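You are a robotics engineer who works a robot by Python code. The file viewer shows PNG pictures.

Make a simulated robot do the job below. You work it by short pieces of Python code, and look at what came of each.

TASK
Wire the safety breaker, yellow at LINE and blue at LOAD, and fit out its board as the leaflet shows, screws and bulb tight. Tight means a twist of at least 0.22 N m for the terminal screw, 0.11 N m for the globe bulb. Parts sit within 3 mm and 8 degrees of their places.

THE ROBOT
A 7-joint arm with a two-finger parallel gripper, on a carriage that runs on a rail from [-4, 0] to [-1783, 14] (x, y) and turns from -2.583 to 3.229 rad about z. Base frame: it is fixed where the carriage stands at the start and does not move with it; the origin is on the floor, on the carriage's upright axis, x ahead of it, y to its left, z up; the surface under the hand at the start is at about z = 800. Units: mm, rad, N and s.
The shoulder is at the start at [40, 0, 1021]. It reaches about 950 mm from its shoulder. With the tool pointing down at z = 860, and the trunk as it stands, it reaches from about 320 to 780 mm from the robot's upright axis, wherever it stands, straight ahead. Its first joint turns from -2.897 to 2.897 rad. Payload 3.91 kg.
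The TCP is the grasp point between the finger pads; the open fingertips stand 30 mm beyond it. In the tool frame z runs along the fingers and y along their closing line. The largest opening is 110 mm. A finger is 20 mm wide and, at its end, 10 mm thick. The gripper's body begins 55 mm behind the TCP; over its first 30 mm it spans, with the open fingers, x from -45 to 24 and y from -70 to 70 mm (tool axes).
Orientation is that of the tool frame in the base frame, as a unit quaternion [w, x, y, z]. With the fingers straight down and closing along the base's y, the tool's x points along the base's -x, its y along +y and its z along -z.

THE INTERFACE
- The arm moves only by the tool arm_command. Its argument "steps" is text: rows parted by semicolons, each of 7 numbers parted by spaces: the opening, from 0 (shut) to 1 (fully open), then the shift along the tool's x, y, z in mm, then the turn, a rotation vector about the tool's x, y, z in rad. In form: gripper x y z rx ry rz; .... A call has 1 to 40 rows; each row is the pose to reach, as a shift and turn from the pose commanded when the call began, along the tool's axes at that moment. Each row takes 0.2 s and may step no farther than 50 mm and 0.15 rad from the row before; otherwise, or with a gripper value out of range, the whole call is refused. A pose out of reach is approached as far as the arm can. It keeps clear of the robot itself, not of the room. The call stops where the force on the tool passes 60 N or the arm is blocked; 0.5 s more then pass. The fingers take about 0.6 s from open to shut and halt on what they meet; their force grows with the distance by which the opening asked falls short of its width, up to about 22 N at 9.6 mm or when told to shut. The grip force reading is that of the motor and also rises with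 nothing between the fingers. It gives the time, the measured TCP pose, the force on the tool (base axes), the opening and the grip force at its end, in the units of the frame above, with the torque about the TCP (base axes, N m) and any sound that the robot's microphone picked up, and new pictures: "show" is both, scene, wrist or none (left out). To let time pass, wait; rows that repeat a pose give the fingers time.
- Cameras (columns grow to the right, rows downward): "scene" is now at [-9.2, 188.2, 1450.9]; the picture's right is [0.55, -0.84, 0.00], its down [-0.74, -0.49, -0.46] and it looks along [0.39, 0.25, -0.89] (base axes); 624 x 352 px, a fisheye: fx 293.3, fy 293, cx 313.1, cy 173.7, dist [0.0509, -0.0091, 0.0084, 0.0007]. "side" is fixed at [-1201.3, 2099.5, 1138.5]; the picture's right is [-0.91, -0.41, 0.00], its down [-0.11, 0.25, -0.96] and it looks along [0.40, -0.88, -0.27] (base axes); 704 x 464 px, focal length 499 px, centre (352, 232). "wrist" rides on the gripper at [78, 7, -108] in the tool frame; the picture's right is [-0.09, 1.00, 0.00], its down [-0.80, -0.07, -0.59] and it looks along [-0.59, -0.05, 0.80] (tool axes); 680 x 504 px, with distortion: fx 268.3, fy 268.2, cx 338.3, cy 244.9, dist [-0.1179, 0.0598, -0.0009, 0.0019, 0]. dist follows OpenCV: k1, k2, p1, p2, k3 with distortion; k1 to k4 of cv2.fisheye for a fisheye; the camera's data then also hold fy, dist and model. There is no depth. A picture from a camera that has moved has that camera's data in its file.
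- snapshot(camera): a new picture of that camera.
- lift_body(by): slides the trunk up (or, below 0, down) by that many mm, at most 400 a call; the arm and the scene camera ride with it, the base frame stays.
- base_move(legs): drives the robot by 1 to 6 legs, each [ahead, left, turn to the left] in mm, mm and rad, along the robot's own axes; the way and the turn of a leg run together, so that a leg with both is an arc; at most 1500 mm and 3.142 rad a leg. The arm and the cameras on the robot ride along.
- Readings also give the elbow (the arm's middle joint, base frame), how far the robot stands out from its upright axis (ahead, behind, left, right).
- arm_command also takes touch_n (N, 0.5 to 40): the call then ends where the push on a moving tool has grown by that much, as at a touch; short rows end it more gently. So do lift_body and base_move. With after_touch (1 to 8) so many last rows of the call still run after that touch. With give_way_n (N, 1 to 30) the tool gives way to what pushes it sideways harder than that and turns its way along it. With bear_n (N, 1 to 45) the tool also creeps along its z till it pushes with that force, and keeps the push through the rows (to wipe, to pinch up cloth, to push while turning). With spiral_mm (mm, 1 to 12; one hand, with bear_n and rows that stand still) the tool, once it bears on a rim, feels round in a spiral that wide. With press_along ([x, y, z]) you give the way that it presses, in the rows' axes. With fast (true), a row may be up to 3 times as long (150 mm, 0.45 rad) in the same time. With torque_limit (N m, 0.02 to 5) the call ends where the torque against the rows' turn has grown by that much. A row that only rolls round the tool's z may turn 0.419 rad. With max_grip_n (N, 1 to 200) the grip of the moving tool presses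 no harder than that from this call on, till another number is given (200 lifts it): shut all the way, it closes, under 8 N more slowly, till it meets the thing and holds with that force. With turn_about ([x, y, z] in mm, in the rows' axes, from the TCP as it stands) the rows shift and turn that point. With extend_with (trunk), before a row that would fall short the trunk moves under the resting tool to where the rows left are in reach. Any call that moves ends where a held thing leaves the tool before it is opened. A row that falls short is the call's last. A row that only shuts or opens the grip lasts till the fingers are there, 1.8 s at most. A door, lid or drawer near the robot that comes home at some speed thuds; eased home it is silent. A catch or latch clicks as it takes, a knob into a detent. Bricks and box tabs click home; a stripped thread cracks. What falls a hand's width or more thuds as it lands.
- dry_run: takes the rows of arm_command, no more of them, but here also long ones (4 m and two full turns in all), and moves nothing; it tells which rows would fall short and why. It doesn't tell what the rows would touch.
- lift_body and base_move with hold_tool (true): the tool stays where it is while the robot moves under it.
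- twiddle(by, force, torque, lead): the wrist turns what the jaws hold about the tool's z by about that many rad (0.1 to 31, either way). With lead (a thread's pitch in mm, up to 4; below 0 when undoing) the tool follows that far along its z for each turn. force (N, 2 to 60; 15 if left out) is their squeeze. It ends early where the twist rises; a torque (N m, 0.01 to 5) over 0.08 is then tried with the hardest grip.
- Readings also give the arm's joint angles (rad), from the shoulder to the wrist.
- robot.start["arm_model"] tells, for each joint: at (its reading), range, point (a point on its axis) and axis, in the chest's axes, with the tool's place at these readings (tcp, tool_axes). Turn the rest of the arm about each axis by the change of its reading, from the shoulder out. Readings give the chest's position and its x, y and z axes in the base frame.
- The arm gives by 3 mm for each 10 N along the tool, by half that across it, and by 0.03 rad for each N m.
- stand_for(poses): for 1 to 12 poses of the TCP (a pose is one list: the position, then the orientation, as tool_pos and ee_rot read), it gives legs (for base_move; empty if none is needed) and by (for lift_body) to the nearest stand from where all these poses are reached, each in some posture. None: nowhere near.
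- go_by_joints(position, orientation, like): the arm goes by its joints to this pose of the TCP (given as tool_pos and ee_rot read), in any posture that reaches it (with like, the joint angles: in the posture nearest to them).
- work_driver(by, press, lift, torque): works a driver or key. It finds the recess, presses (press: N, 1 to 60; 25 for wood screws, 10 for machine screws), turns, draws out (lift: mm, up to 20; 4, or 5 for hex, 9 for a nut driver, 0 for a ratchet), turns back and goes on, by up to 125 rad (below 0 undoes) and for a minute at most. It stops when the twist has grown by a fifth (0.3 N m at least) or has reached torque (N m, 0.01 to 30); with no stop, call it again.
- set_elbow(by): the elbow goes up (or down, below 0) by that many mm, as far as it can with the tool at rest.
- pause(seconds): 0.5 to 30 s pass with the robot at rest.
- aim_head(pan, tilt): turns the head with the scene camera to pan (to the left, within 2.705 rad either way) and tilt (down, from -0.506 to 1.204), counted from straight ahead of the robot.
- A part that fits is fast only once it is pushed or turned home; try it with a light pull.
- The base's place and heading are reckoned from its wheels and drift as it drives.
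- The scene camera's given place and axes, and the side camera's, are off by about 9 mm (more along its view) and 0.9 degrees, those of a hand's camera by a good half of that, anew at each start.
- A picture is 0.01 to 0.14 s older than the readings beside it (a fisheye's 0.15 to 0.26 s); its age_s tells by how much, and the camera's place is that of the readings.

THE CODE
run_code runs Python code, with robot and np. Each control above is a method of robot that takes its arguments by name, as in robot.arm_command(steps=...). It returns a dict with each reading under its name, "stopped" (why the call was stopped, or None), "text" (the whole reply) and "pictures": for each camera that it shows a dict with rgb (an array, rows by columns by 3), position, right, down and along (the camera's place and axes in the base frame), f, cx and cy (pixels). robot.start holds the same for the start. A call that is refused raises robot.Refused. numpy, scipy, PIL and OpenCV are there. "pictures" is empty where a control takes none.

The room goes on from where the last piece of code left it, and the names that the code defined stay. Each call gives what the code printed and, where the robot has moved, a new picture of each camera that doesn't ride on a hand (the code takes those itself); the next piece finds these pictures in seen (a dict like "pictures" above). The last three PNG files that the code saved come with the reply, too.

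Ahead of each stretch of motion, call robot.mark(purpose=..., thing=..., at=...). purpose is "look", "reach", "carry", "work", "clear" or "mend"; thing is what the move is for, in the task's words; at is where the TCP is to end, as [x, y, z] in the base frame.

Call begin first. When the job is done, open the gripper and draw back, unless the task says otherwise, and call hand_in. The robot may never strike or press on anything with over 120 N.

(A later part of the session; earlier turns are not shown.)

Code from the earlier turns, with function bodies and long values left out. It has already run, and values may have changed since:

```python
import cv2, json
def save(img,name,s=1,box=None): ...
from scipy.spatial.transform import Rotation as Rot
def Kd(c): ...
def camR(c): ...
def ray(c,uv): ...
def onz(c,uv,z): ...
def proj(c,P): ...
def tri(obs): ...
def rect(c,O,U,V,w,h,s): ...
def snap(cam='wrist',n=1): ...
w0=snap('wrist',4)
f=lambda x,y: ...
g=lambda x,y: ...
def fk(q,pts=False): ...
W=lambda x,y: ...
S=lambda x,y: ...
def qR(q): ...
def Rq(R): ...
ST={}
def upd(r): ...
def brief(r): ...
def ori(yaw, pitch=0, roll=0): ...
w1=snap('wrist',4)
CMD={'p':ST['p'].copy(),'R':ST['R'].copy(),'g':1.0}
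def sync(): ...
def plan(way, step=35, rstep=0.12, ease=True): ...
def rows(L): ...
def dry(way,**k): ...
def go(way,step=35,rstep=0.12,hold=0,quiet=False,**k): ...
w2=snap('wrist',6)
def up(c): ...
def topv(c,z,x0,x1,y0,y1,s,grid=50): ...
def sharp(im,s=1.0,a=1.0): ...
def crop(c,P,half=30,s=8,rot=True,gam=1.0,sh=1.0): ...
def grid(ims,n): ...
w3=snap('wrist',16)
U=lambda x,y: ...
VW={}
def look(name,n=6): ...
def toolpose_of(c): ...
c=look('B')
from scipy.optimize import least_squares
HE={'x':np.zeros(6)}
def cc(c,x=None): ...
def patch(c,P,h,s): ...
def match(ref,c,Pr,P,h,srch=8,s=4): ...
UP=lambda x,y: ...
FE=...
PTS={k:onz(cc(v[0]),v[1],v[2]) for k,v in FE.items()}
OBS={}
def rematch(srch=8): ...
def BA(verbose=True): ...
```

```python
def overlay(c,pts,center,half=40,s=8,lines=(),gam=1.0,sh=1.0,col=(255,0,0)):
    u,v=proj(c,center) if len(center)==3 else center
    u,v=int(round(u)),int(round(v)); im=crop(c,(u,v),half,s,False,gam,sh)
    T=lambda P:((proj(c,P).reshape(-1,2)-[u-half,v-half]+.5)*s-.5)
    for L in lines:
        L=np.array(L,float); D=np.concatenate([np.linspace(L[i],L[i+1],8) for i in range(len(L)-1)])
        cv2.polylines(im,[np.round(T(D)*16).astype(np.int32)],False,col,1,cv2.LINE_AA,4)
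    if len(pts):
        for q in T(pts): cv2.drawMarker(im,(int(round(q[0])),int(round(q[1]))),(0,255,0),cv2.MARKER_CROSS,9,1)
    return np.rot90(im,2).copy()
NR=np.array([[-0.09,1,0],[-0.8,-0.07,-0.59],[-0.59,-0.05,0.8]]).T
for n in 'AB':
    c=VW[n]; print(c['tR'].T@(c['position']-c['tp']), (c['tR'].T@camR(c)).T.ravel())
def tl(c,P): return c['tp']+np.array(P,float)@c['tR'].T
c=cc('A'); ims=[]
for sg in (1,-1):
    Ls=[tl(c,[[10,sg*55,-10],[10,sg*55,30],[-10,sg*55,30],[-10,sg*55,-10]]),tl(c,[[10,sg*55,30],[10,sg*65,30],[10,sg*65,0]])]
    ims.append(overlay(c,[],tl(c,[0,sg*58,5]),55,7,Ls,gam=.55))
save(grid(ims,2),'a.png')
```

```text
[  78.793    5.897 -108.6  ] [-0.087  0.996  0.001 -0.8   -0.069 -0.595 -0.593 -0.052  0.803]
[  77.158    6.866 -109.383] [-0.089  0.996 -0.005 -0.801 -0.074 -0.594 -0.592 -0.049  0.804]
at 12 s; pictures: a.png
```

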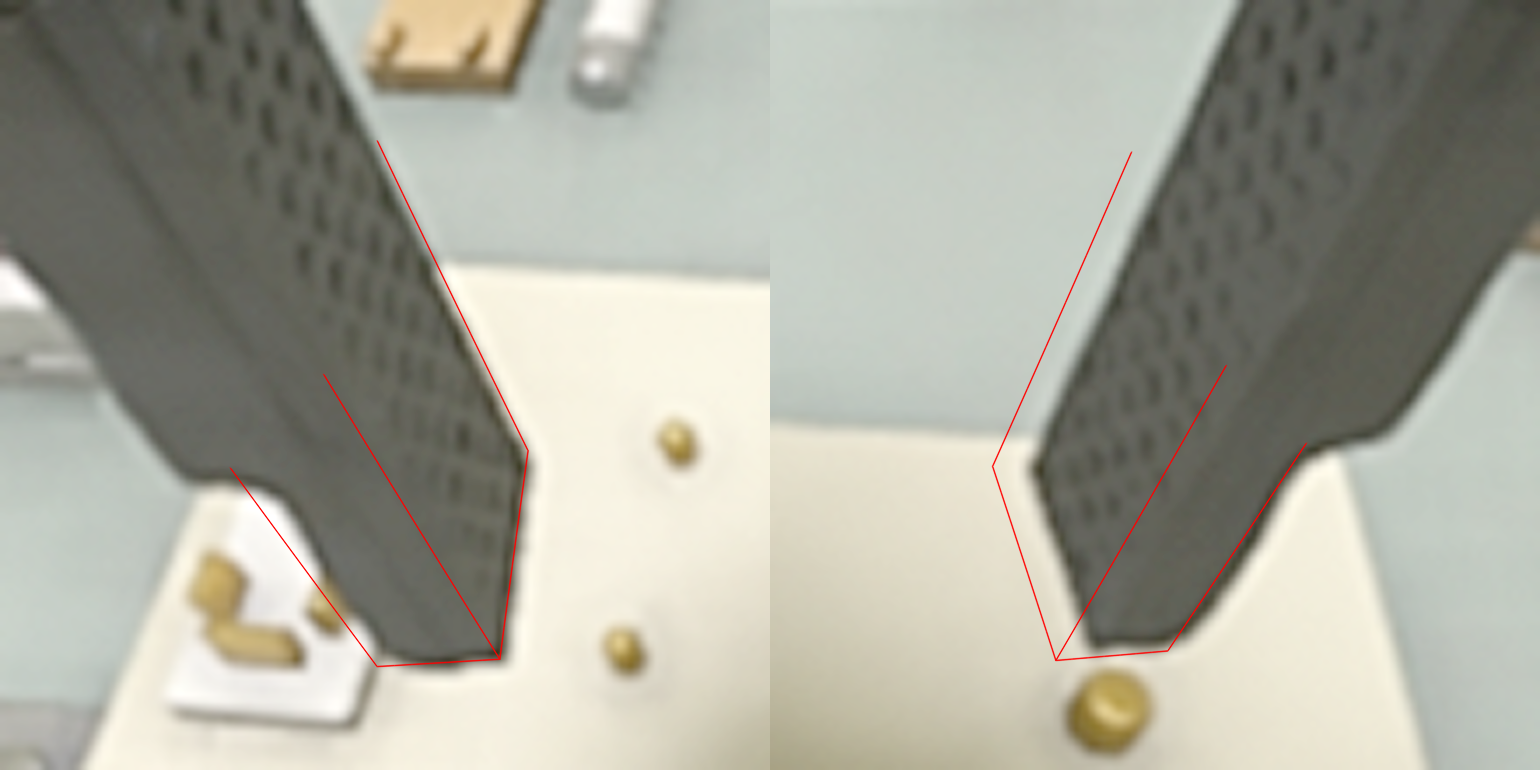

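```python
r=robot.snapshot(camera='wrist'); print({k:v for k,v in r.items() if k!='pictures'})
for i in range(3):
    c=robot.snapshot(camera='wrist')['pictures']['wrist']; print(c['position'],c['along'],c['right'])
print(VW['B']['position'], ST['r']['tool_pos'],ST['r']['ee_rot'])
def cit(c,p,q):
    R=qR(q); return R.T@(c['position']-np.array(p)), Rot.from_matrix(R.T@camR(c)).as_rotvec()
print(cit(w0,[464.3,-37.9,1098.6],[0.001,0.001,1,0]))
print(cit(w1,[335.2,323.4,1100.1],[0,-0.415,0.91,0]))
for n in 'AB': c=VW[n]; print(cit(c,c['tp'],Rq(c['tR'])))
R=Rot.from_rotvec([-0.002,0.002,0]).as_matrix()@ori(0.4,np.radians(15)); print(cit(w2,[519.2,440.4,1049.9],Rq(R)))
R=Rot.from_rotvec([-0.004,0.003,-0.003]).as_matrix()@ori(0.05,np.radians(50)); print(cit(w3,[700.5,460.5,1016.5],Rq(R)))
print(robot.start['pictures'].keys())
```

```text
{'stopped': None, 'text': 'taken', 'taken': ''}
[ 350.5  263.1 1025.4] [ 0.414  0.431 -0.801] [-0.72   0.694  0.001]
[ 350.5  263.1 1025.4] [ 0.414  0.431 -0.801] [-0.72   0.694  0.001]
[ 350.5  263.1 1025.4] [ 0.414  0.431 -0.801] [-0.72   0.694  0.001]
[ 350.5  263.1 1025.4] [404.9, 319.0, 916.4] [0.003, -0.432, 0.902, -0.001]
(array([  77.192,    4.945, -109.055]), array([-0.48 , -0.525,  1.596]))
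(array([  77.834,    8.036, -108.9  ]), array([-0.48 , -0.527,  1.597]))
(array([  78.793,    5.897, -108.6  ]), array([-0.482, -0.527,  1.595]))
(array([  77.158,    6.866, -109.383]), array([-0.485, -0.523,  1.6  ]))
(array([  77.627,    5.845, -106.663]), array([-0.481, -0.526,  1.596]))
(array([  78.094,    6.693, -107.386]), array([-0.482, -0.526,  1.598]))
dict_keys(['scene', 'wrist', 'side'])
at 12 s; pictures: none, as the robot has not moved
```

```python
CT=np.array([77.8,6.5,-108.3]); CR=Rot.from_rotvec([-0.4817,-0.5257,1.597]).as_matrix()
DV={}
def cc(c,x=None,dv=None):
    n=c if isinstance(c,str) else c.get('name')
    if isinstance(c,str): c=VW[c]
    x=HE['x'] if x is None else x
    dv=DV.get(n,np.zeros(6)) if dv is None else dv
    R=camR(c); tR=R@CR.T; tp=np.array(c['position'])-tR@CT
    tR=Rot.from_rotvec(dv[:3]).as_matrix()@tR; tp=tp+dv[3:]
    R=tR@CR; d=dict(c); d['tp']=tp; d['tR']=tR
    d['position']=tp+tR@CT+R@x[3:6]; d['right'],d['down'],d['along']=(R@Rot.from_rotvec(x[:3]).as_matrix()).T
    return d
def look(name,n=6):
    c=snap('wrist',n); c['name']=name; c['rp']=ST['p'].copy(); c['rR']=ST['R'].copy(); c['cmd']=CMD['p'].copy(); c['w']=ST['r']['gripper_width']; VW[name]=c; return cc(name)
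SAMEZ=[['LINE','LOAD','LAMP','SOCKET','LIGHT','FUSE','cFR','cBR'],['r1','r2','r3','r4'],['h1','h3','h4'],['tabL','tabR'],['y1L','y2L','b1L','y2R','y1R','b2L','b2R','b1R']]
FING=[]  # (tool point, pixel, sigma)
def BA(verbose=True):
    ks=[k for k in OBS if len(OBS[k])>1 or any(k in g for g in SAMEZ)]; vs=sorted({v for k in ks for v in OBS[k]}); nv=len(vs)
    idx={v:[i for i,k in enumerate(ks) if v in OBS[k]] for v in vs}; ob={v:np.array([OBS[ks[i]][v] for i in idx[v]]) for v in vs}
    gz=[[ks.index(k) for k in g if k in ks] for g in SAMEZ]
    def res(x):
        P=x[6+6*nv:].reshape(-1,3); out=[x[:3]/0.006,x[3:6]/3.5]
        for j,v in enumerate(vs):
            dv=x[6+6*j:12+6*j]; c=cc(v,x[:6],dv); out+=[dv[:3]/0.002,dv[3:]/0.6,((proj(c,P[idx[v]]).reshape(-1,2)-ob[v])/0.3).ravel()]
        for g in gz:
            if g: out.append((P[g,2]-P[g,2].mean())/0.15)
        for Pt,uv,sg in FING: out.append((proj(c,tl(c,Pt))-uv)/sg)
        return np.concatenate(out)
    x0=np.r_[HE['x'],np.concatenate([DV.get(v,np.zeros(6)) for v in vs]),np.concatenate([PTS[k] for k in ks])]
    s=least_squares(res,x0,loss='soft_l1',x_scale=np.r_[np.tile([.002]*3+[1]*3,nv+1),np.ones(3*len(ks))],max_nfev=40)
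    HE['x']=s.x[:6]; C=np.linalg.inv(s.jac.T@s.jac)
    for j,v in enumerate(vs): DV[v]=s.x[6+6*j:12+6*j]
    for i,k in enumerate(ks): PTS[k]=s.x[6+6*nv+3*i:9+6*nv+3*i]
    print('HE',np.degrees(s.x[:3]),s.x[3:6],'sd',np.degrees(np.sqrt(np.diag(C))[:3]),np.sqrt(np.diag(C))[3:6],'rms',np.sqrt(np.mean(s.fun**2)))
    if verbose:
        for v in vs: print(v,DV[v])
        for k in ks: print(k,np.round(PTS[k],1),{v:round(float(np.linalg.norm(proj(cc(v),PTS[k])-o)),1) for v,o in OBS[k].items()})
BA(False); rematch(4); BA()
c=cc('B'); print(c['tp'])
save(np.hstack([topv(c,PTS['r1'][2],360,445,265,355,8,10),topv(cc('A'),PTS['LINE'][2],380,465,540,640,8,10)]),'a.png')
```

```text
HE [ 0.096 -0.204 -0.252] [ 0.332 -0.246  1.408] sd [0.163 0.206 0.199] [2.096 2.487 2.342] rms 3.9067291735525207
weak cBR A 0.59
weak tabR w1 0.38
weak tabR w2 0.19
weak tabR B 0.41
weak r3 w1 0.54
weak b1L A 0.59
weak b1L w2 0.52
weak y2R A 0.38
weak b2L A 0.54
weak scr3 w2 0.53
weak scr3 A 0.44
HE [ 0.001 -0.049 -0.155] [ 0.404 -1.254  0.952] sd [0.157 0.192 0.191] [2.06  2.5   2.336] rms 0.6212178138872994
A [-0.     0.    -0.    -0.209  0.279  0.056]
B [-0.001  0.001 -0.    -0.561 -0.358  0.049]
w1 [ 0.001 -0.002 -0.     0.419  0.357 -0.33 ]
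w2 [ 0.    -0.     0.001  0.294 -0.278  0.193]
LINE [392.  653.3 812.7] {'A': 0.0, 'w1': 0.2}
LOAD [391.5 515.3 812.7] {'A': 0.1, 'w1': 0.2}
LAMP [457.3 496.3 812.7] {'A': 0.0, 'w1': 0.1, 'w2': 0.0}
SOCKET [457.5 583.7 812.7] {'A': 0.1, 'w1': 0.3, 'w2': 0.1}
LIGHT [457.9 649.1 812.7] {'A': 0.1, 'w1': 0.1, 'w2': 0.1}
FUSE [457.5 690.9 812.7] {'A': 0.1, 'w2': 0.2}
cFR [382.4 455.5 812.7] {'A': 0.0, 'w1': 0.2}
cBR [539.3 453.7 812.7] {'w2': 0.0, 'w1': 0.0}
tabR [460.4 442.7 807.6] {'A': 0.0}
tabL [461.5 724.1 807.6] {'A': 0.2, 'w2': 0.4}
h3 [603.5 338.6 813.1] {'w2': 0.0, 'A': 0.0}
h4 [603.1 308.7 813.1] {'w2': 0.1, 'A': 0.2}
h1 [603.8 398.3 813.1] {'w2': 0.1, 'w1': 0.1}
r1 [388.3 333.8 826.3] {'B': 0.0, 'w1': 0.0}
r2 [377.5 321.3 826.3] {'B': 0.0, 'w1': 0.1}
r3 [431.7 298.  826.3] {'B': 0.0}
r4 [420.9 285.3 826.3] {'B': 0.1, 'w1': 0.2}
y1L [466.5 391.7 817.9] {'B': 0.3, 'w1': 0.3, 'A': 0.2}
y2L [493.5 391.4 818. ] {'B': 0.3, 'w1': 1.6, 'A': 0.7, 'w2': 0.6}
b1L [521.4 389.9 818. ] {'B': 0.2, 'w1': 0.2}
y2R [494.3 317.7 818. ] {'B': 0.1, 'w1': 0.2}
y1R [467.8 319.2 818. ] {'B': 0.1, 'w1': 0.2}
b2L [550.6 391.  818. ] {'w2': 0.2, 'w1': 0.6}
b2R [550.9 317.6 818. ] {'w2': 0.2, 'A': 0.2}
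b1R [523.  317.5 818. ] {'w2': 0.6, 'A': 0.5}
scr3 [666.6 257.7 813.1] {'B': 0.0, 'w1': 0.1}
red [411.  203.  831.6] {'B': 0.1, 'w1': 0.2}
rtip [592.9 213.  805.6] {'B': 0.1, 'w1': 0.3, 'w2': 0.1}
btip [572.9 133.8 805.9] {'B': 0.1, 'w1': 0.3}
[404.152 319.628 917.519]
at 12 s; pictures: a.png
```

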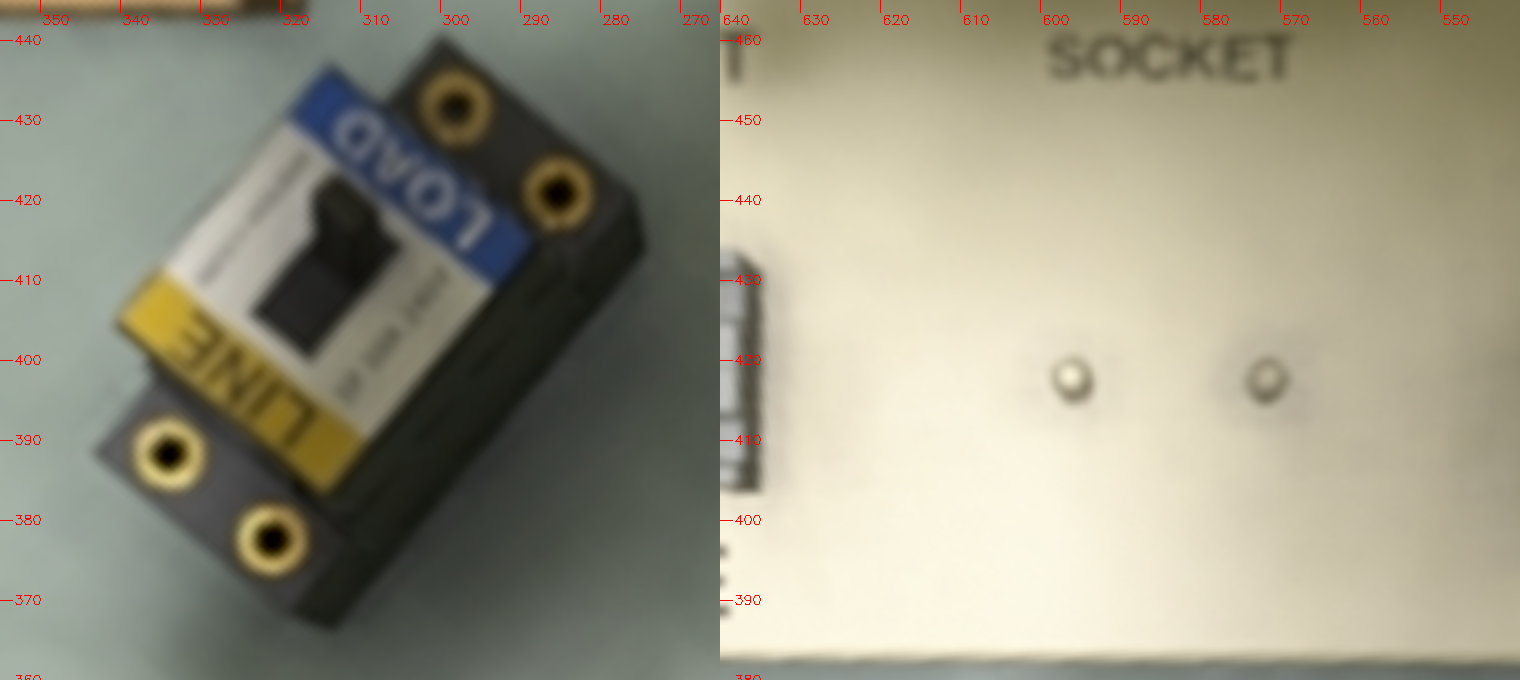

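```python
robot.mark(purpose='reach',thing='safety breaker',at=[405,310,841])
Rb=ori(np.radians(50.4))
go([((405,309.3,875),Rb,0.78),((405,309.3,841),Rb,0.78)],step=20)
c=look('B2')
go([(None,None,0.0)])
c=look('B3'); print(c['tp'])
save(np.vstack([sharp(up(VW[n]))[200:420,150:530] for n in ('B2','B3')]),'a.png',3)
```

```text
t 13.4 stop None p [404.2, 308.9, 840.6] F [0.5, -0.4, -0.3] T [-0.01, 0.02, 0.0] w 85.7 ff 0.0 q [0.119, 0.564, -0.124, 1.981, 0.119, 0.6, -0.347] ch [-0.0, 0.8, 1021.0]
  > joints allow a turn about the tool's z of: [4.189, -3.665]
  err [-0.8 -0.4 -0.4] [0.    0.    0.003]
t 14.7 stop None p [404.1, 308.9, 840.6] F [0.0, 0.4, -0.4] T [0.01, 0.0, -0.02] w 69.9 ff 21.9 q [0.117, 0.565, -0.124, 1.981, 0.12, 0.6, -0.344] ch [-0.0, 0.7, 1021.0]
  > mean force: [0.11, -0.3, -0.25]
  > joints allow a turn about the tool's z of: [4.189, -3.665]
  err [-0.9 -0.4 -0.4] [ 0.     0.    -0.002]
[404.996 309.017 840.859]
at 15 s; pictures: scene, side, a.png
```

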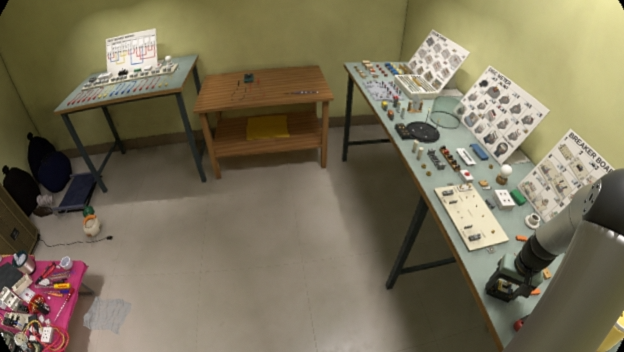

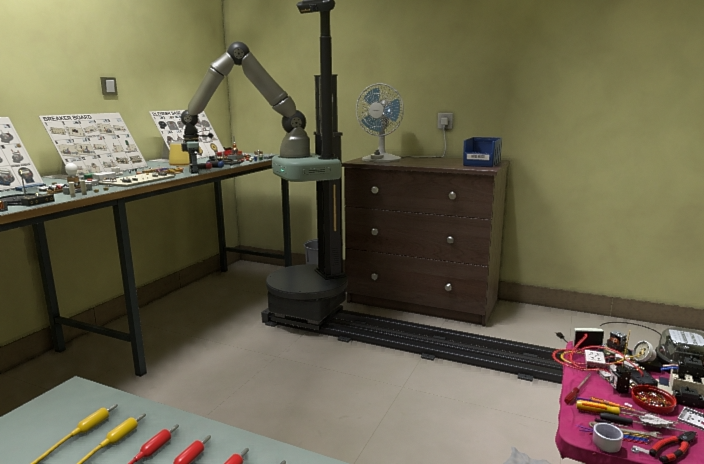

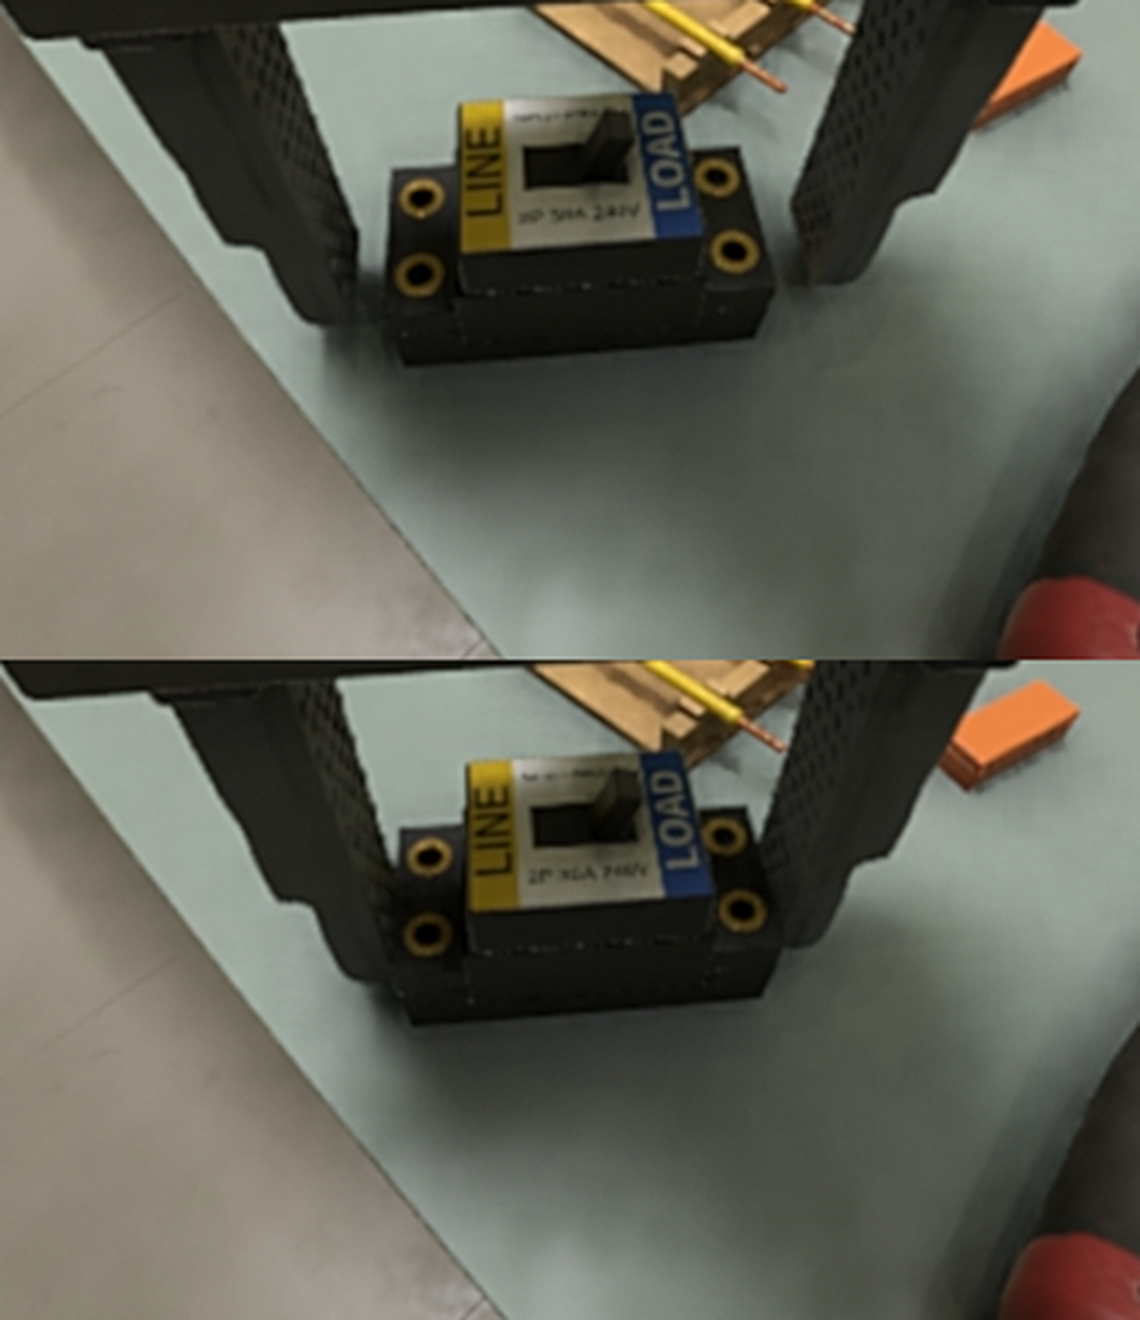

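```python
for k in ['r1','r2','r3','r4','y1R','y2R']: FE[k][4].append('B2')
FE['or2']=('B',UP(1170,290),812,12,['B2','w1']); PTS['or2']=onz(cc('B'),UP(1170,290),812); FE['or2'][4].remove('B2')
def hp(im): return cv2.GaussianBlur(im,(0,0),2.5)-cv2.GaussianBlur(im,(0,0),14)
def blob(c,P,rad=3,dark=True,s=10,ch=None):
    # centroid of a dark (or bright) blob near P, on the level plane through P
    P=np.array(P,float)
    for it in range(4):
        im=patch(c,P,rad,s).astype(float); g=im.mean(2) if ch is None else im@np.array(ch)
        a,b=np.meshgrid(np.arange(g.shape[1])/s-rad,np.arange(g.shape[0])/s-rad); m=(a*a+b*b<rad*rad)
        if dark: g=-g
        t=(g[m].max()+np.percentile(g[m],25))/2; wt=np.clip(g-t,0,None)*m
        P=P+np.array([-(wt*b).sum(),-(wt*a).sum(),0])/wt.sum()
    return P
MAN={}
def rematch(srch=8,quiet=True):
    for k,(rv,uv,z,h,vs) in FE.items():
        Pr=onz(cc(rv),uv,PTS[k][2]); OBS[k]={rv:np.array(uv)}
        for v in vs:
            o,m=match(cc(rv),cc(v),Pr,Pr,h,srch)
            if m>0.6: OBS[k][v]=o
            elif not quiet: print('weak',k,v,round(m,2))
    for k,d in MAN.items(): OBS.setdefault(k,{}).update(d)
for k in ['r1','r2','r3','r4']:
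    FE.pop(k); OBS[k]={}
    MAN[k]={v:proj(cc(v),blob(cc(v),PTS[k],3.3)) for v in ['B','B2']}
rematch(4); BA(False)
for k in ['r1','r2','r3','r4','LINE','y1R','or2']: print(k,PTS[k],{v:round(float(np.linalg.norm(proj(cc(v),PTS[k])-o)),1) for v,o in OBS[k].items()})
DV['B3']=DV['B2'].copy()
c=cc('B3'); c2=cc('B2'); print(VW['B2']['position'],VW['B3']['position'],c2['tp'])
VW['B3'].update({k:VW['B2'][k] for k in ('position','right','down','along')}); c=cc('B3')
def intool(c,P): return (np.array(P)-c['tp'])@c['tR']
Q=np.array([blob(c,PTS[k]+[1,-1,0],3.3) for k in ['r1','r2','r3','r4']]); print(intool(c,Q), intool(c,Q.mean(0)))
ims=[]
for sg in (1,-1):
    c=cc('B2');hw=85.7/2
    Ls=[tl(c,[[10,sg*hw,-10],[10,sg*hw,30],[-10,sg*hw,30],[-10,sg*hw,-10]]),tl(c,[[10,sg*hw,30],[10,sg*(hw+10),30],[10,sg*(hw+10),0]])]
    ims.append(overlay(c,[],tl(c,[0,sg*(hw+3),15]),35,8,Ls,gam=.5))
save(grid(ims,2),'a.png')
```

```text
HE [-0.062 -0.019 -0.146] [ 0.947 -1.528  0.945] sd [0.155 0.189 0.186] [1.967 2.443 2.326] rms 0.824636174800114
r1 [388.218 334.854 825.209] {'B': 0.3, 'B2': 0.2}
r2 [377.735 322.042 825.238] {'B': 0.2, 'B2': 0.1}
r3 [431.589 299.253 825.23 ] {'B': 0.4, 'B2': 0.2}
r4 [420.911 286.334 825.237] {'B': 0.2, 'B2': 0.2}
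LINE [391.966 654.011 812.725] {'A': 0.0, 'w1': 0.2}
y1R [467.703 319.889 817.885] {'B': 0.1, 'w1': 0.2, 'B2': 0.1}
or2 [528.953 271.358 804.146] {'B': 0.1, 'w1': 0.2}
[349.3 253.5 949.7] [349.9 253.2 948.9] [403.766 309.27  841.772]
[[ -9.734  26.77   16.603]
 [  6.704  26.715  16.516]
 [ -9.851 -29.131  16.572]
 [  6.626 -29.203  16.506]] [-1.564 -1.212 16.549]
at 15 s; pictures: a.png
```

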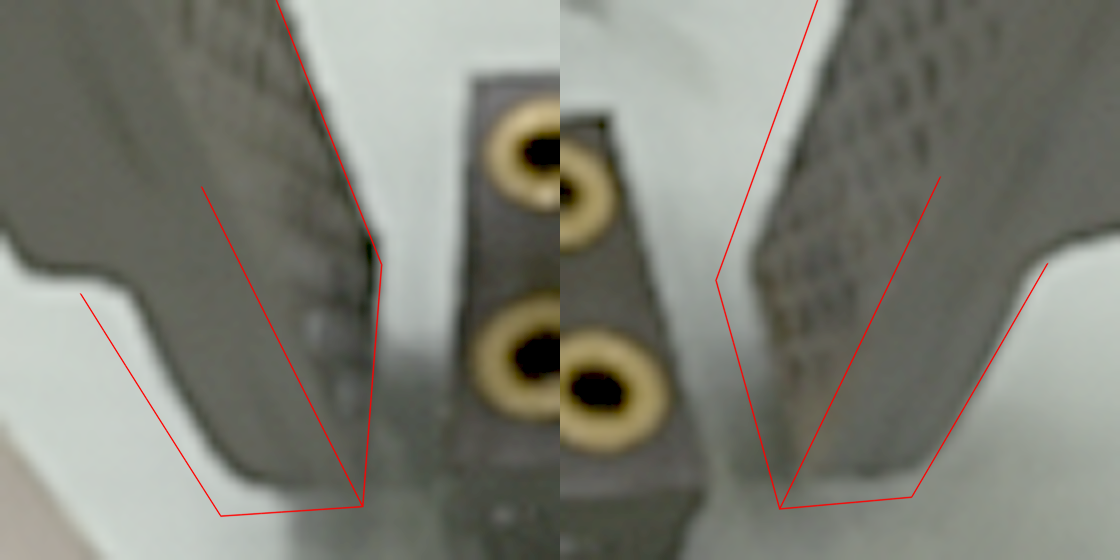

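```python
c=cc('B2'); FING[:]=[(np.array([0,0,30.]),proj(c,tl(c,[0,0,30]))+np.array([-2.1,2.6]),0.4)]
BA(False); rematch(3); BA(False)
DV['B3']=DV['B2'].copy(); c=cc('B3')
Q=np.array([blob(c,PTS[k]+[1,-1,0],3.3) for k in ['r1','r2','r3','r4']]); BRK=intool(c,Q); print(BRK, BRK.mean(0),Q[:,2].mean())
ZB=PTS['LINE'][2]; print('ZB',ZB,{k:PTS[k] for k in ['cFR','cBR','LINE','LOAD','LAMP','FUSE']})
save(np.vstack([topv(cc('A'),ZB+4,385,450,470,705,7,10),topv(cc('w2'),ZB+4,385,450,470,705,7,10),topv(cc('w1'),ZB+4,385,450,470,705,7,10)]),'a.png')
```

```text
HE [-0.062 -0.006 -0.13 ] [ 2.103 -3.102  1.533] sd [0.154 0.16  0.161] [0.49  0.492 2.106] rms 0.8227353871104783
HE [-0.056 -0.028 -0.14 ] [ 2.166 -3.074  1.413] sd [0.154 0.16  0.161] [0.491 0.49  2.089] rms 0.6264776838212677
[[ -9.115  28.1    18.251]
 [  7.367  28.048  18.165]
 [ -9.226 -27.957  18.217]
 [  7.298 -28.027  18.153]] [-0.919  0.041 18.196] 823.4713322410431
ZB 810.6364215759482 {'cFR': array([381.131, 457.027, 810.62 ]), 'cBR': array([538.455, 455.248, 810.644]), 'LINE': array([390.837, 655.362, 810.636]), 'LOAD': array([390.296, 516.951, 810.66 ]), 'LAMP': array([456.304, 497.887, 810.651]), 'FUSE': array([456.473, 693.092, 810.636])}
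at 15 s; pictures: a.png
```

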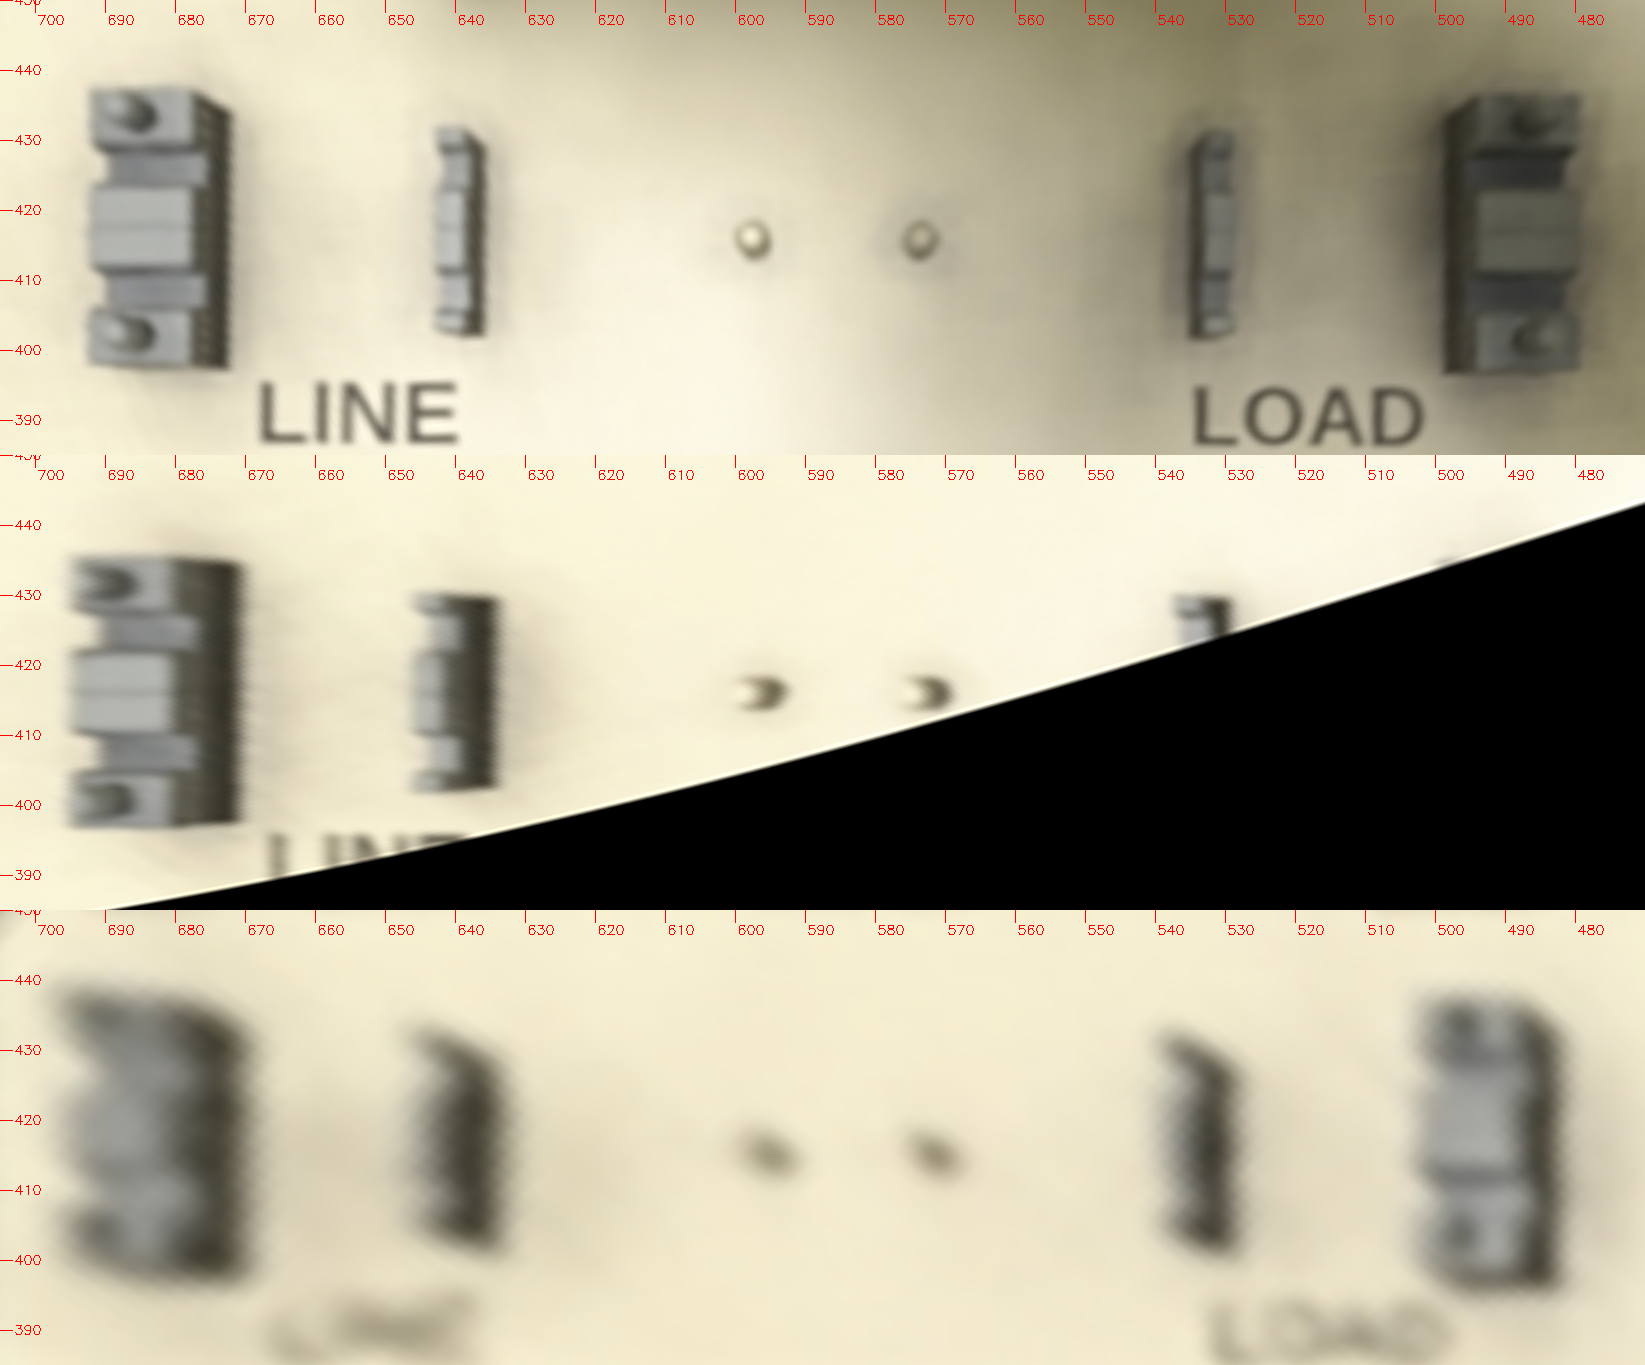

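```python
BREF=cc('A')
BP={'LINE':(390.8,655.4,13),'LOAD':(390.3,517,13),'LAMP':(456.3,497.9,12),'SOCKET':(456.4,585.5,14),'LIGHT':(456.8,651,12),'FUSE':(456.5,693,10),'cFR':(381.1,457,7),'cFL':(382,715.5,7)}
def local(name,extra=(),thr=0.75,srch=4,skip=(),pr=True):
    DV[name]=np.zeros(6)
    for it in range(2):
        c=cc(name); ob=[]
        for k,(x,y,h) in BP.items():
            if k in skip: continue
            P=np.array([x,y,ZB]); uv=proj(c,P)
            if not(15<uv[0]<665 and 12<uv[1]<300) or (P-c['position'])@c['along']<20: continue
            o,m=match(BREF,c,P,P,h,srch)
            if m>thr: ob.append((k,P,o))
        ob+=list(extra)
        def res(d):
            c=cc(name,None,d); return np.concatenate([d[:3]/0.002,d[3:]/0.7]+[(proj(c,P)-o)/0.3 for k,P,o in ob])
        s=least_squares(res,DV[name],loss='soft_l1',x_scale=[.002]*3+[1]*3); DV[name]=s.x
    c=cc(name)
    if pr: print(name,'dv',s.x,{k:round(float(np.linalg.norm(proj(c,P)-o)),1) for k,P,o in ob},'tp',c['tp'],'tp-cmd',c['tp']-VW[name]['cmd'],'rot',np.degrees(Rot.from_matrix(c['tR']@CMD['R'].T).as_rotvec()))
    return c
YB=np.radians(-0.2)
robot.mark(purpose='carry',thing='safety breaker',at=[415,585.5,851])
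go([((405,309.3,862),None,0),((407,350,885),ori(np.radians(43)),0),((414.9,560,885),ori(np.radians(3)),0),((414.9,585.5,876),ori(YB),0),((414.9,585.5,863),None,0)],step=30)
look('C'); c=local('C')
Q=np.array([blob(c,tl(c,b),3.3) for b in BRK]); print(Q,Q.mean(0),intool(c,Q.mean(0)))
save(sharp(up(c)),'a.png',2.5,(100,180,580,420))
```

```text
t 17.9 stop None p [414.6, 585.8, 862.2] F [0.3, -0.1, -0.6] T [0.02, -0.01, -0.02] w 69.9 ff 21.9 q [-0.25, 1.011, -0.3, 1.045, 0.283, 1.121, 0.824] ch [-0.0, 0.8, 1021.0]
  > joints allow a turn about the tool's z of: [2.443, -4.363]
  err [-0.3  0.3 -0.8] [ 0.002 -0.    -0.003]
C dv [-0.001 -0.     0.     0.494 -0.79   0.472] {'LINE': 0.1, 'LOAD': 0.4, 'FUSE': 0.1, 'cFR': 0.2, 'cFL': 0.1} tp [414.396 584.433 862.566] tp-cmd [-0.504 -1.067 -0.434] rot [-0.068  0.061 -0.221]
[[423.802 612.403 844.272]
 [407.204 612.509 844.375]
 [423.608 556.5   844.373]
 [406.757 556.444 844.455]] [415.343 584.464 844.369] [-0.966  0.06  18.196]
at 18 s; pictures: scene, side, a.png
```

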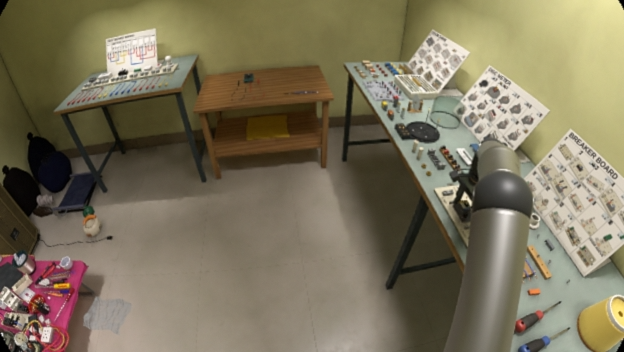

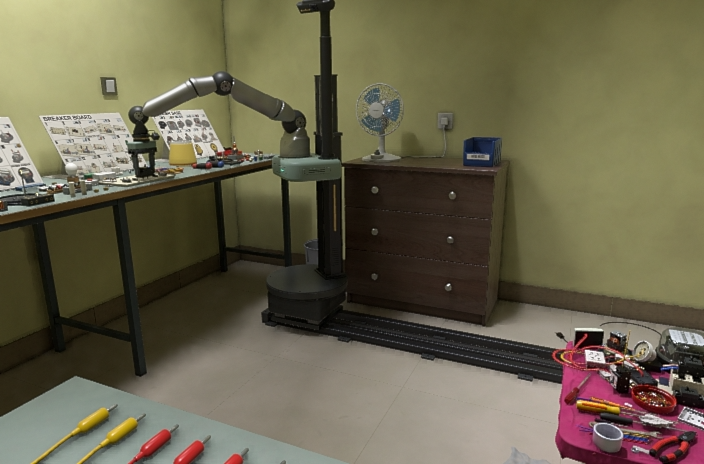

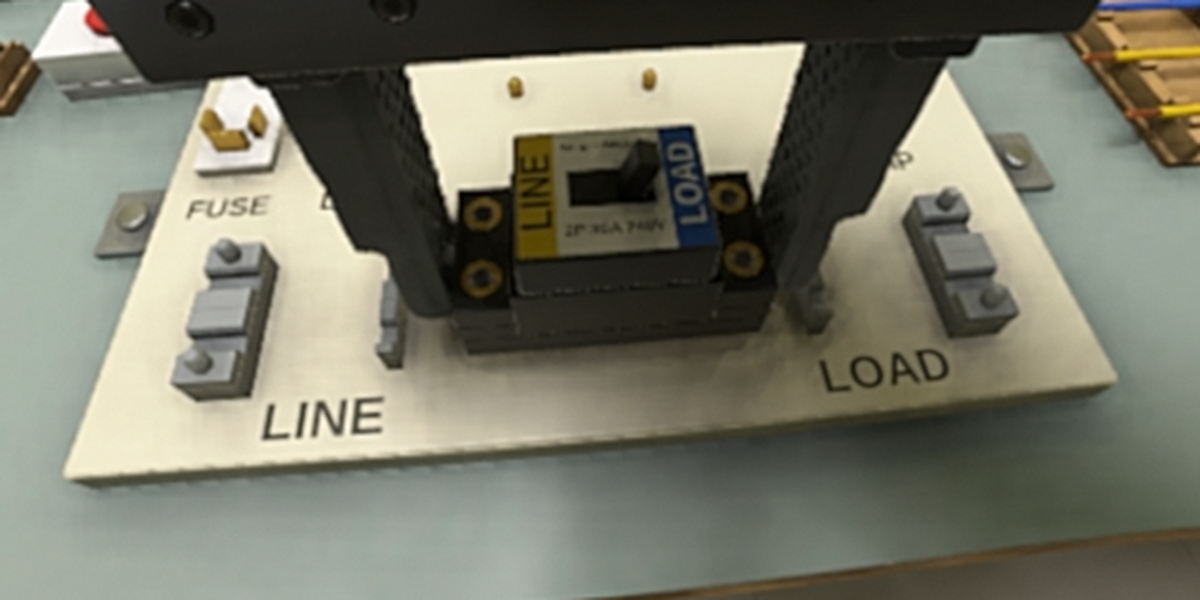

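```python
robot.mark(purpose='work',thing='safety breaker',at=[415.3,586.5,851])
p=CMD['p']+[0.45,1.0,0]
r=go([(p+[0,0,-2],None,0),((p[0],p[1],848),None,0)],step=2,touch_n=8)
look('C2'); c=local('C2')
Q=np.array([blob(c,tl(c,b),3.3) for b in BRK]); print(Q.mean(0),intool(c,Q.mean(0)))
```

```text
!! off [-0.85 -0.4   5.2 ]
t 20.4 stop stopped in row 9: the force on the tool changed by as much as was asked; the commanded pose now lies on the row's line, as far along as the tool got p [414.5, 586.1, 853.2] F [-1.1, 1.6, 0.2] T [-0.01, -0.04, 0.02] w 69.9 ff 21.6 q [-0.251, 1.026, -0.297, 1.044, 0.283, 1.107, 0.824] ch [-0.0, 0.7, 1020.9]
  > joints allow a turn about the tool's z of: [2.443, -4.363]
  > heard: snap
  > stopped in row 9: the force on the tool changed by as much as was asked; the commanded pose now lies on the row's line, as far along as the tool got
  err [0. 0. 0.] [0. 0. 0.]
C2 dv [-0.003  0.     0.001 -0.886 -1.68  -0.085] {'LINE': 0.1, 'LOAD': 0.2, 'FUSE': 0.1, 'cFR': 0.2, 'cFL': 0.1} tp [413.849 585.831 853.137] tp-cmd [-0.651 -0.269 -0.063] rot [-0.099  0.039  0.016]
[414.871 585.865 834.942] [-0.998  0.072 18.196]
at 20 s; pictures: scene, side
```

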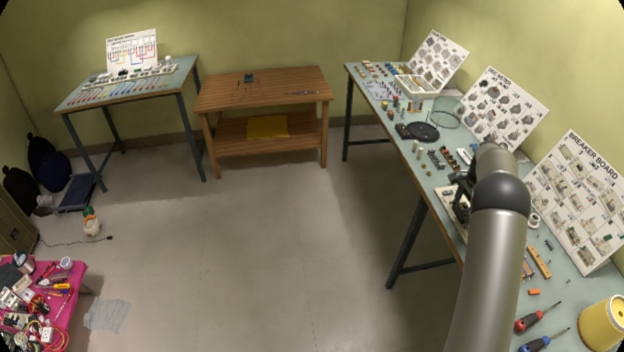

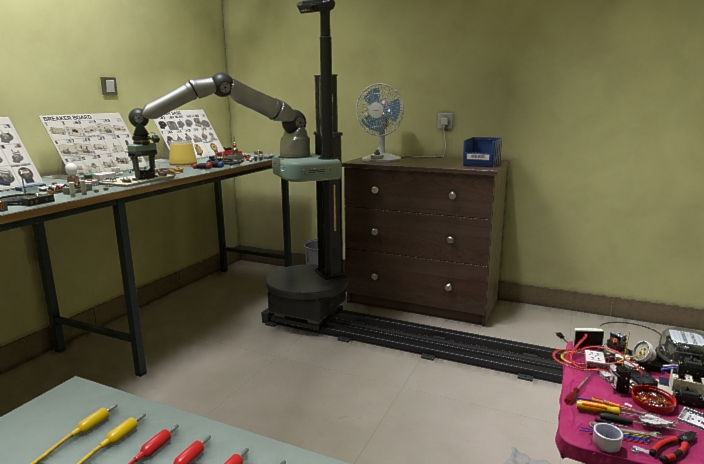

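```python
def go(way,step=35,rstep=0.12,hold=0,quiet=False,**k):
    L=plan(way,step,rstep); L+= [L[-1]]*hold
    while L:
        part,L=L[:40],L[40:]; p0,R0_=CMD['p'].copy(),CMD['R'].copy()
        r=upd(robot.arm_command(steps=rows(part),**k))
        CMD['p'],CMD['R'],CMD['g']=part[-1]
        if r['stopped']:
            import re
            m=re.search(r'row (\d+)',r['stopped'])
            if m and "row's line" in r['stopped'] and not k.get('after_touch'):
                i=int(m.group(1))-1; a=p0 if i==0 else part[i-1][0]; b=part[i][0]; d=b-a
                s=(ST['p']-a)@d/max(d@d,1e-9); CMD['p']=a+s*d; CMD['R']=part[i][1]; CMD['g']=part[i][2]
            else: sync()
            break
        if 'bear_n' in k or 'give_way_n' in k: sync()
        elif np.linalg.norm(ST['p']-CMD['p'])>10: print('!! off',ST['p']-CMD['p']); break
    if not quiet: brief(r); print('  err',ST['p']-CMD['p'],Rot.from_matrix(ST['R']@CMD['R'].T).as_rotvec())
    return r
def brief(r):
    print('t',r['clock'],'p',r['tool_pos'],'F',r['wrist_force'],'T',r['torque'],'w',r['gripper_width'],'ff',r['finger_force'],'q',np.round(r['joint angles'],2),'chz',r['chest position'][2])
    for l in r['text'].split('\n'):
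        if l.split(':')[0] not in ('clock','tool_pos','ee_rot','wrist_force','torque','gripper_width','finger_force','joint angles','elbow','trunk travel left (down, up)','robot x, y, heading','stands out','chest position','chest axes','head pan, tilt') and not l.startswith('joints allow'): print('  >',l[:230])
CMD['p']=np.array([p[0],p[1],853.2]); CMD['R']=ori(YB)
r=go([(CMD['p']+[0,0,-6],None,0)],step=3,hold=1)
look('C3'); c=local('C3')
Q=np.array([blob(c,tl(c,b),3.3) for b in BRK]); print(Q.mean(0),intool(c,Q.mean(0)))
save(sharp(up(c)),'a.png',3,(150,200,530,370))
```

```text
t 21.0 p [414.5, 586.1, 853.2] F [-2.1, -0.5, 10.5] T [-0.09, 0.05, 0.04] w 69.9 ff 22.0 q [-0.25  1.03 -0.3   1.04  0.28  1.11  0.83] chz 1021.2
  err [-0.85 -0.4   6.  ] [-0.    -0.002 -0.003]
C3 dv [-0.003  0.     0.001 -0.913 -1.699 -0.1  ] {'LINE': 0.1, 'LOAD': 0.2, 'FUSE': 0.2, 'cFR': 0.2, 'cFL': 0.1} tp [413.838 585.828 853.132] tp-cmd [-1.512 -0.672  5.932] rot [-0.091 -0.085 -0.126]
[414.858 585.891 834.937] [-0.992  0.097 18.196]
at 21 s; pictures: scene, side, a.png
```

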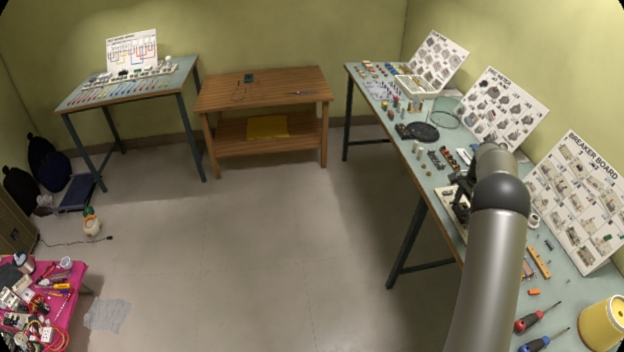

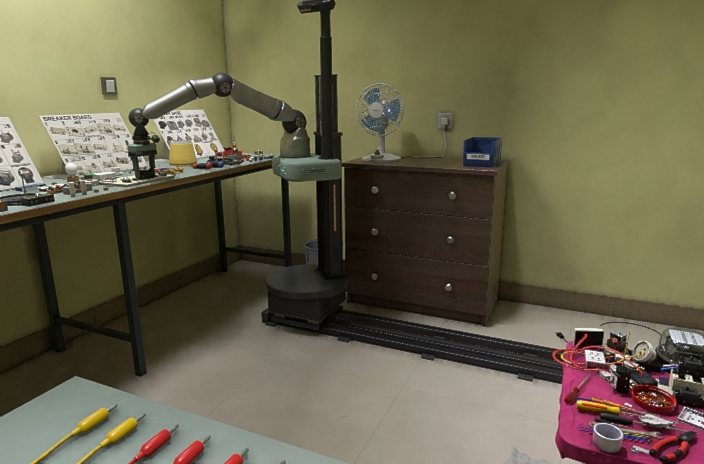

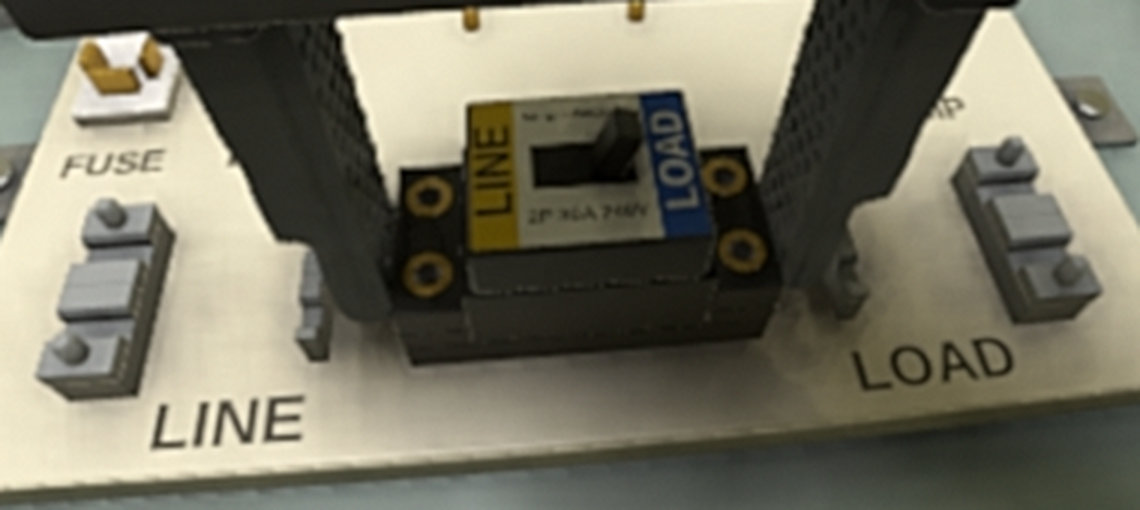

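```python
robot.mark(purpose='clear',thing='safety breaker',at=[415,586,900])
go([(CMD['p']+[0,0,6],None,0.70),(None,None,0.70)],quiet=True)
go([(CMD['p']+[0,0,55],None,0.70)],step=25,quiet=True)
look('D'); c=local('D')
def lean(yaw,deg): return ori(np.radians(yaw)+YB,np.radians(deg))
def tcp(tip,R,d=30): return np.array(tip,float)-R[:,2]*d
RY=lean(-90,-12); print(RY)
robot.mark(purpose='reach',thing='yellow wire',at=tcp((493,348,813),RY).tolist())
go([(tcp((493,348,850),RY),RY,0.16)],step=30)
c=look('E')
save(sharp(up(cc('D'))),'a.png',3,(150,200,530,400)); save(sharp(up(c)),'b.png',3,(100,200,580,470))
```

```text
D dv [-0.002  0.     0.001 -0.382 -0.373  1.378] {'LINE': 0.1, 'LOAD': 0.3, 'FUSE': 0.1, 'cFR': 0.3, 'cFL': 0.1} tp [414.584 586.115 907.816] tp-cmd [-0.766 -0.385 -0.384] rot [-0.016 -0.091 -0.111]
[[ 0.003  1.     0.001]
 [ 0.978 -0.003  0.208]
 [ 0.208  0.    -0.978]]
t 26.2 p [493.2, 340.9, 877.3] F [-0.3, 0.9, 0.5] T [0.01, 0.01, 0.0] w 18.0 ff 0.1 q [-0.05  0.7  -0.52  1.72  0.72  0.83  1.58] chz 1021.0
  err [ 0.222 -0.863 -2.044] [-0.001  0.003 -0.008]
at 26 s; pictures: scene, side, a.png, b.png
```

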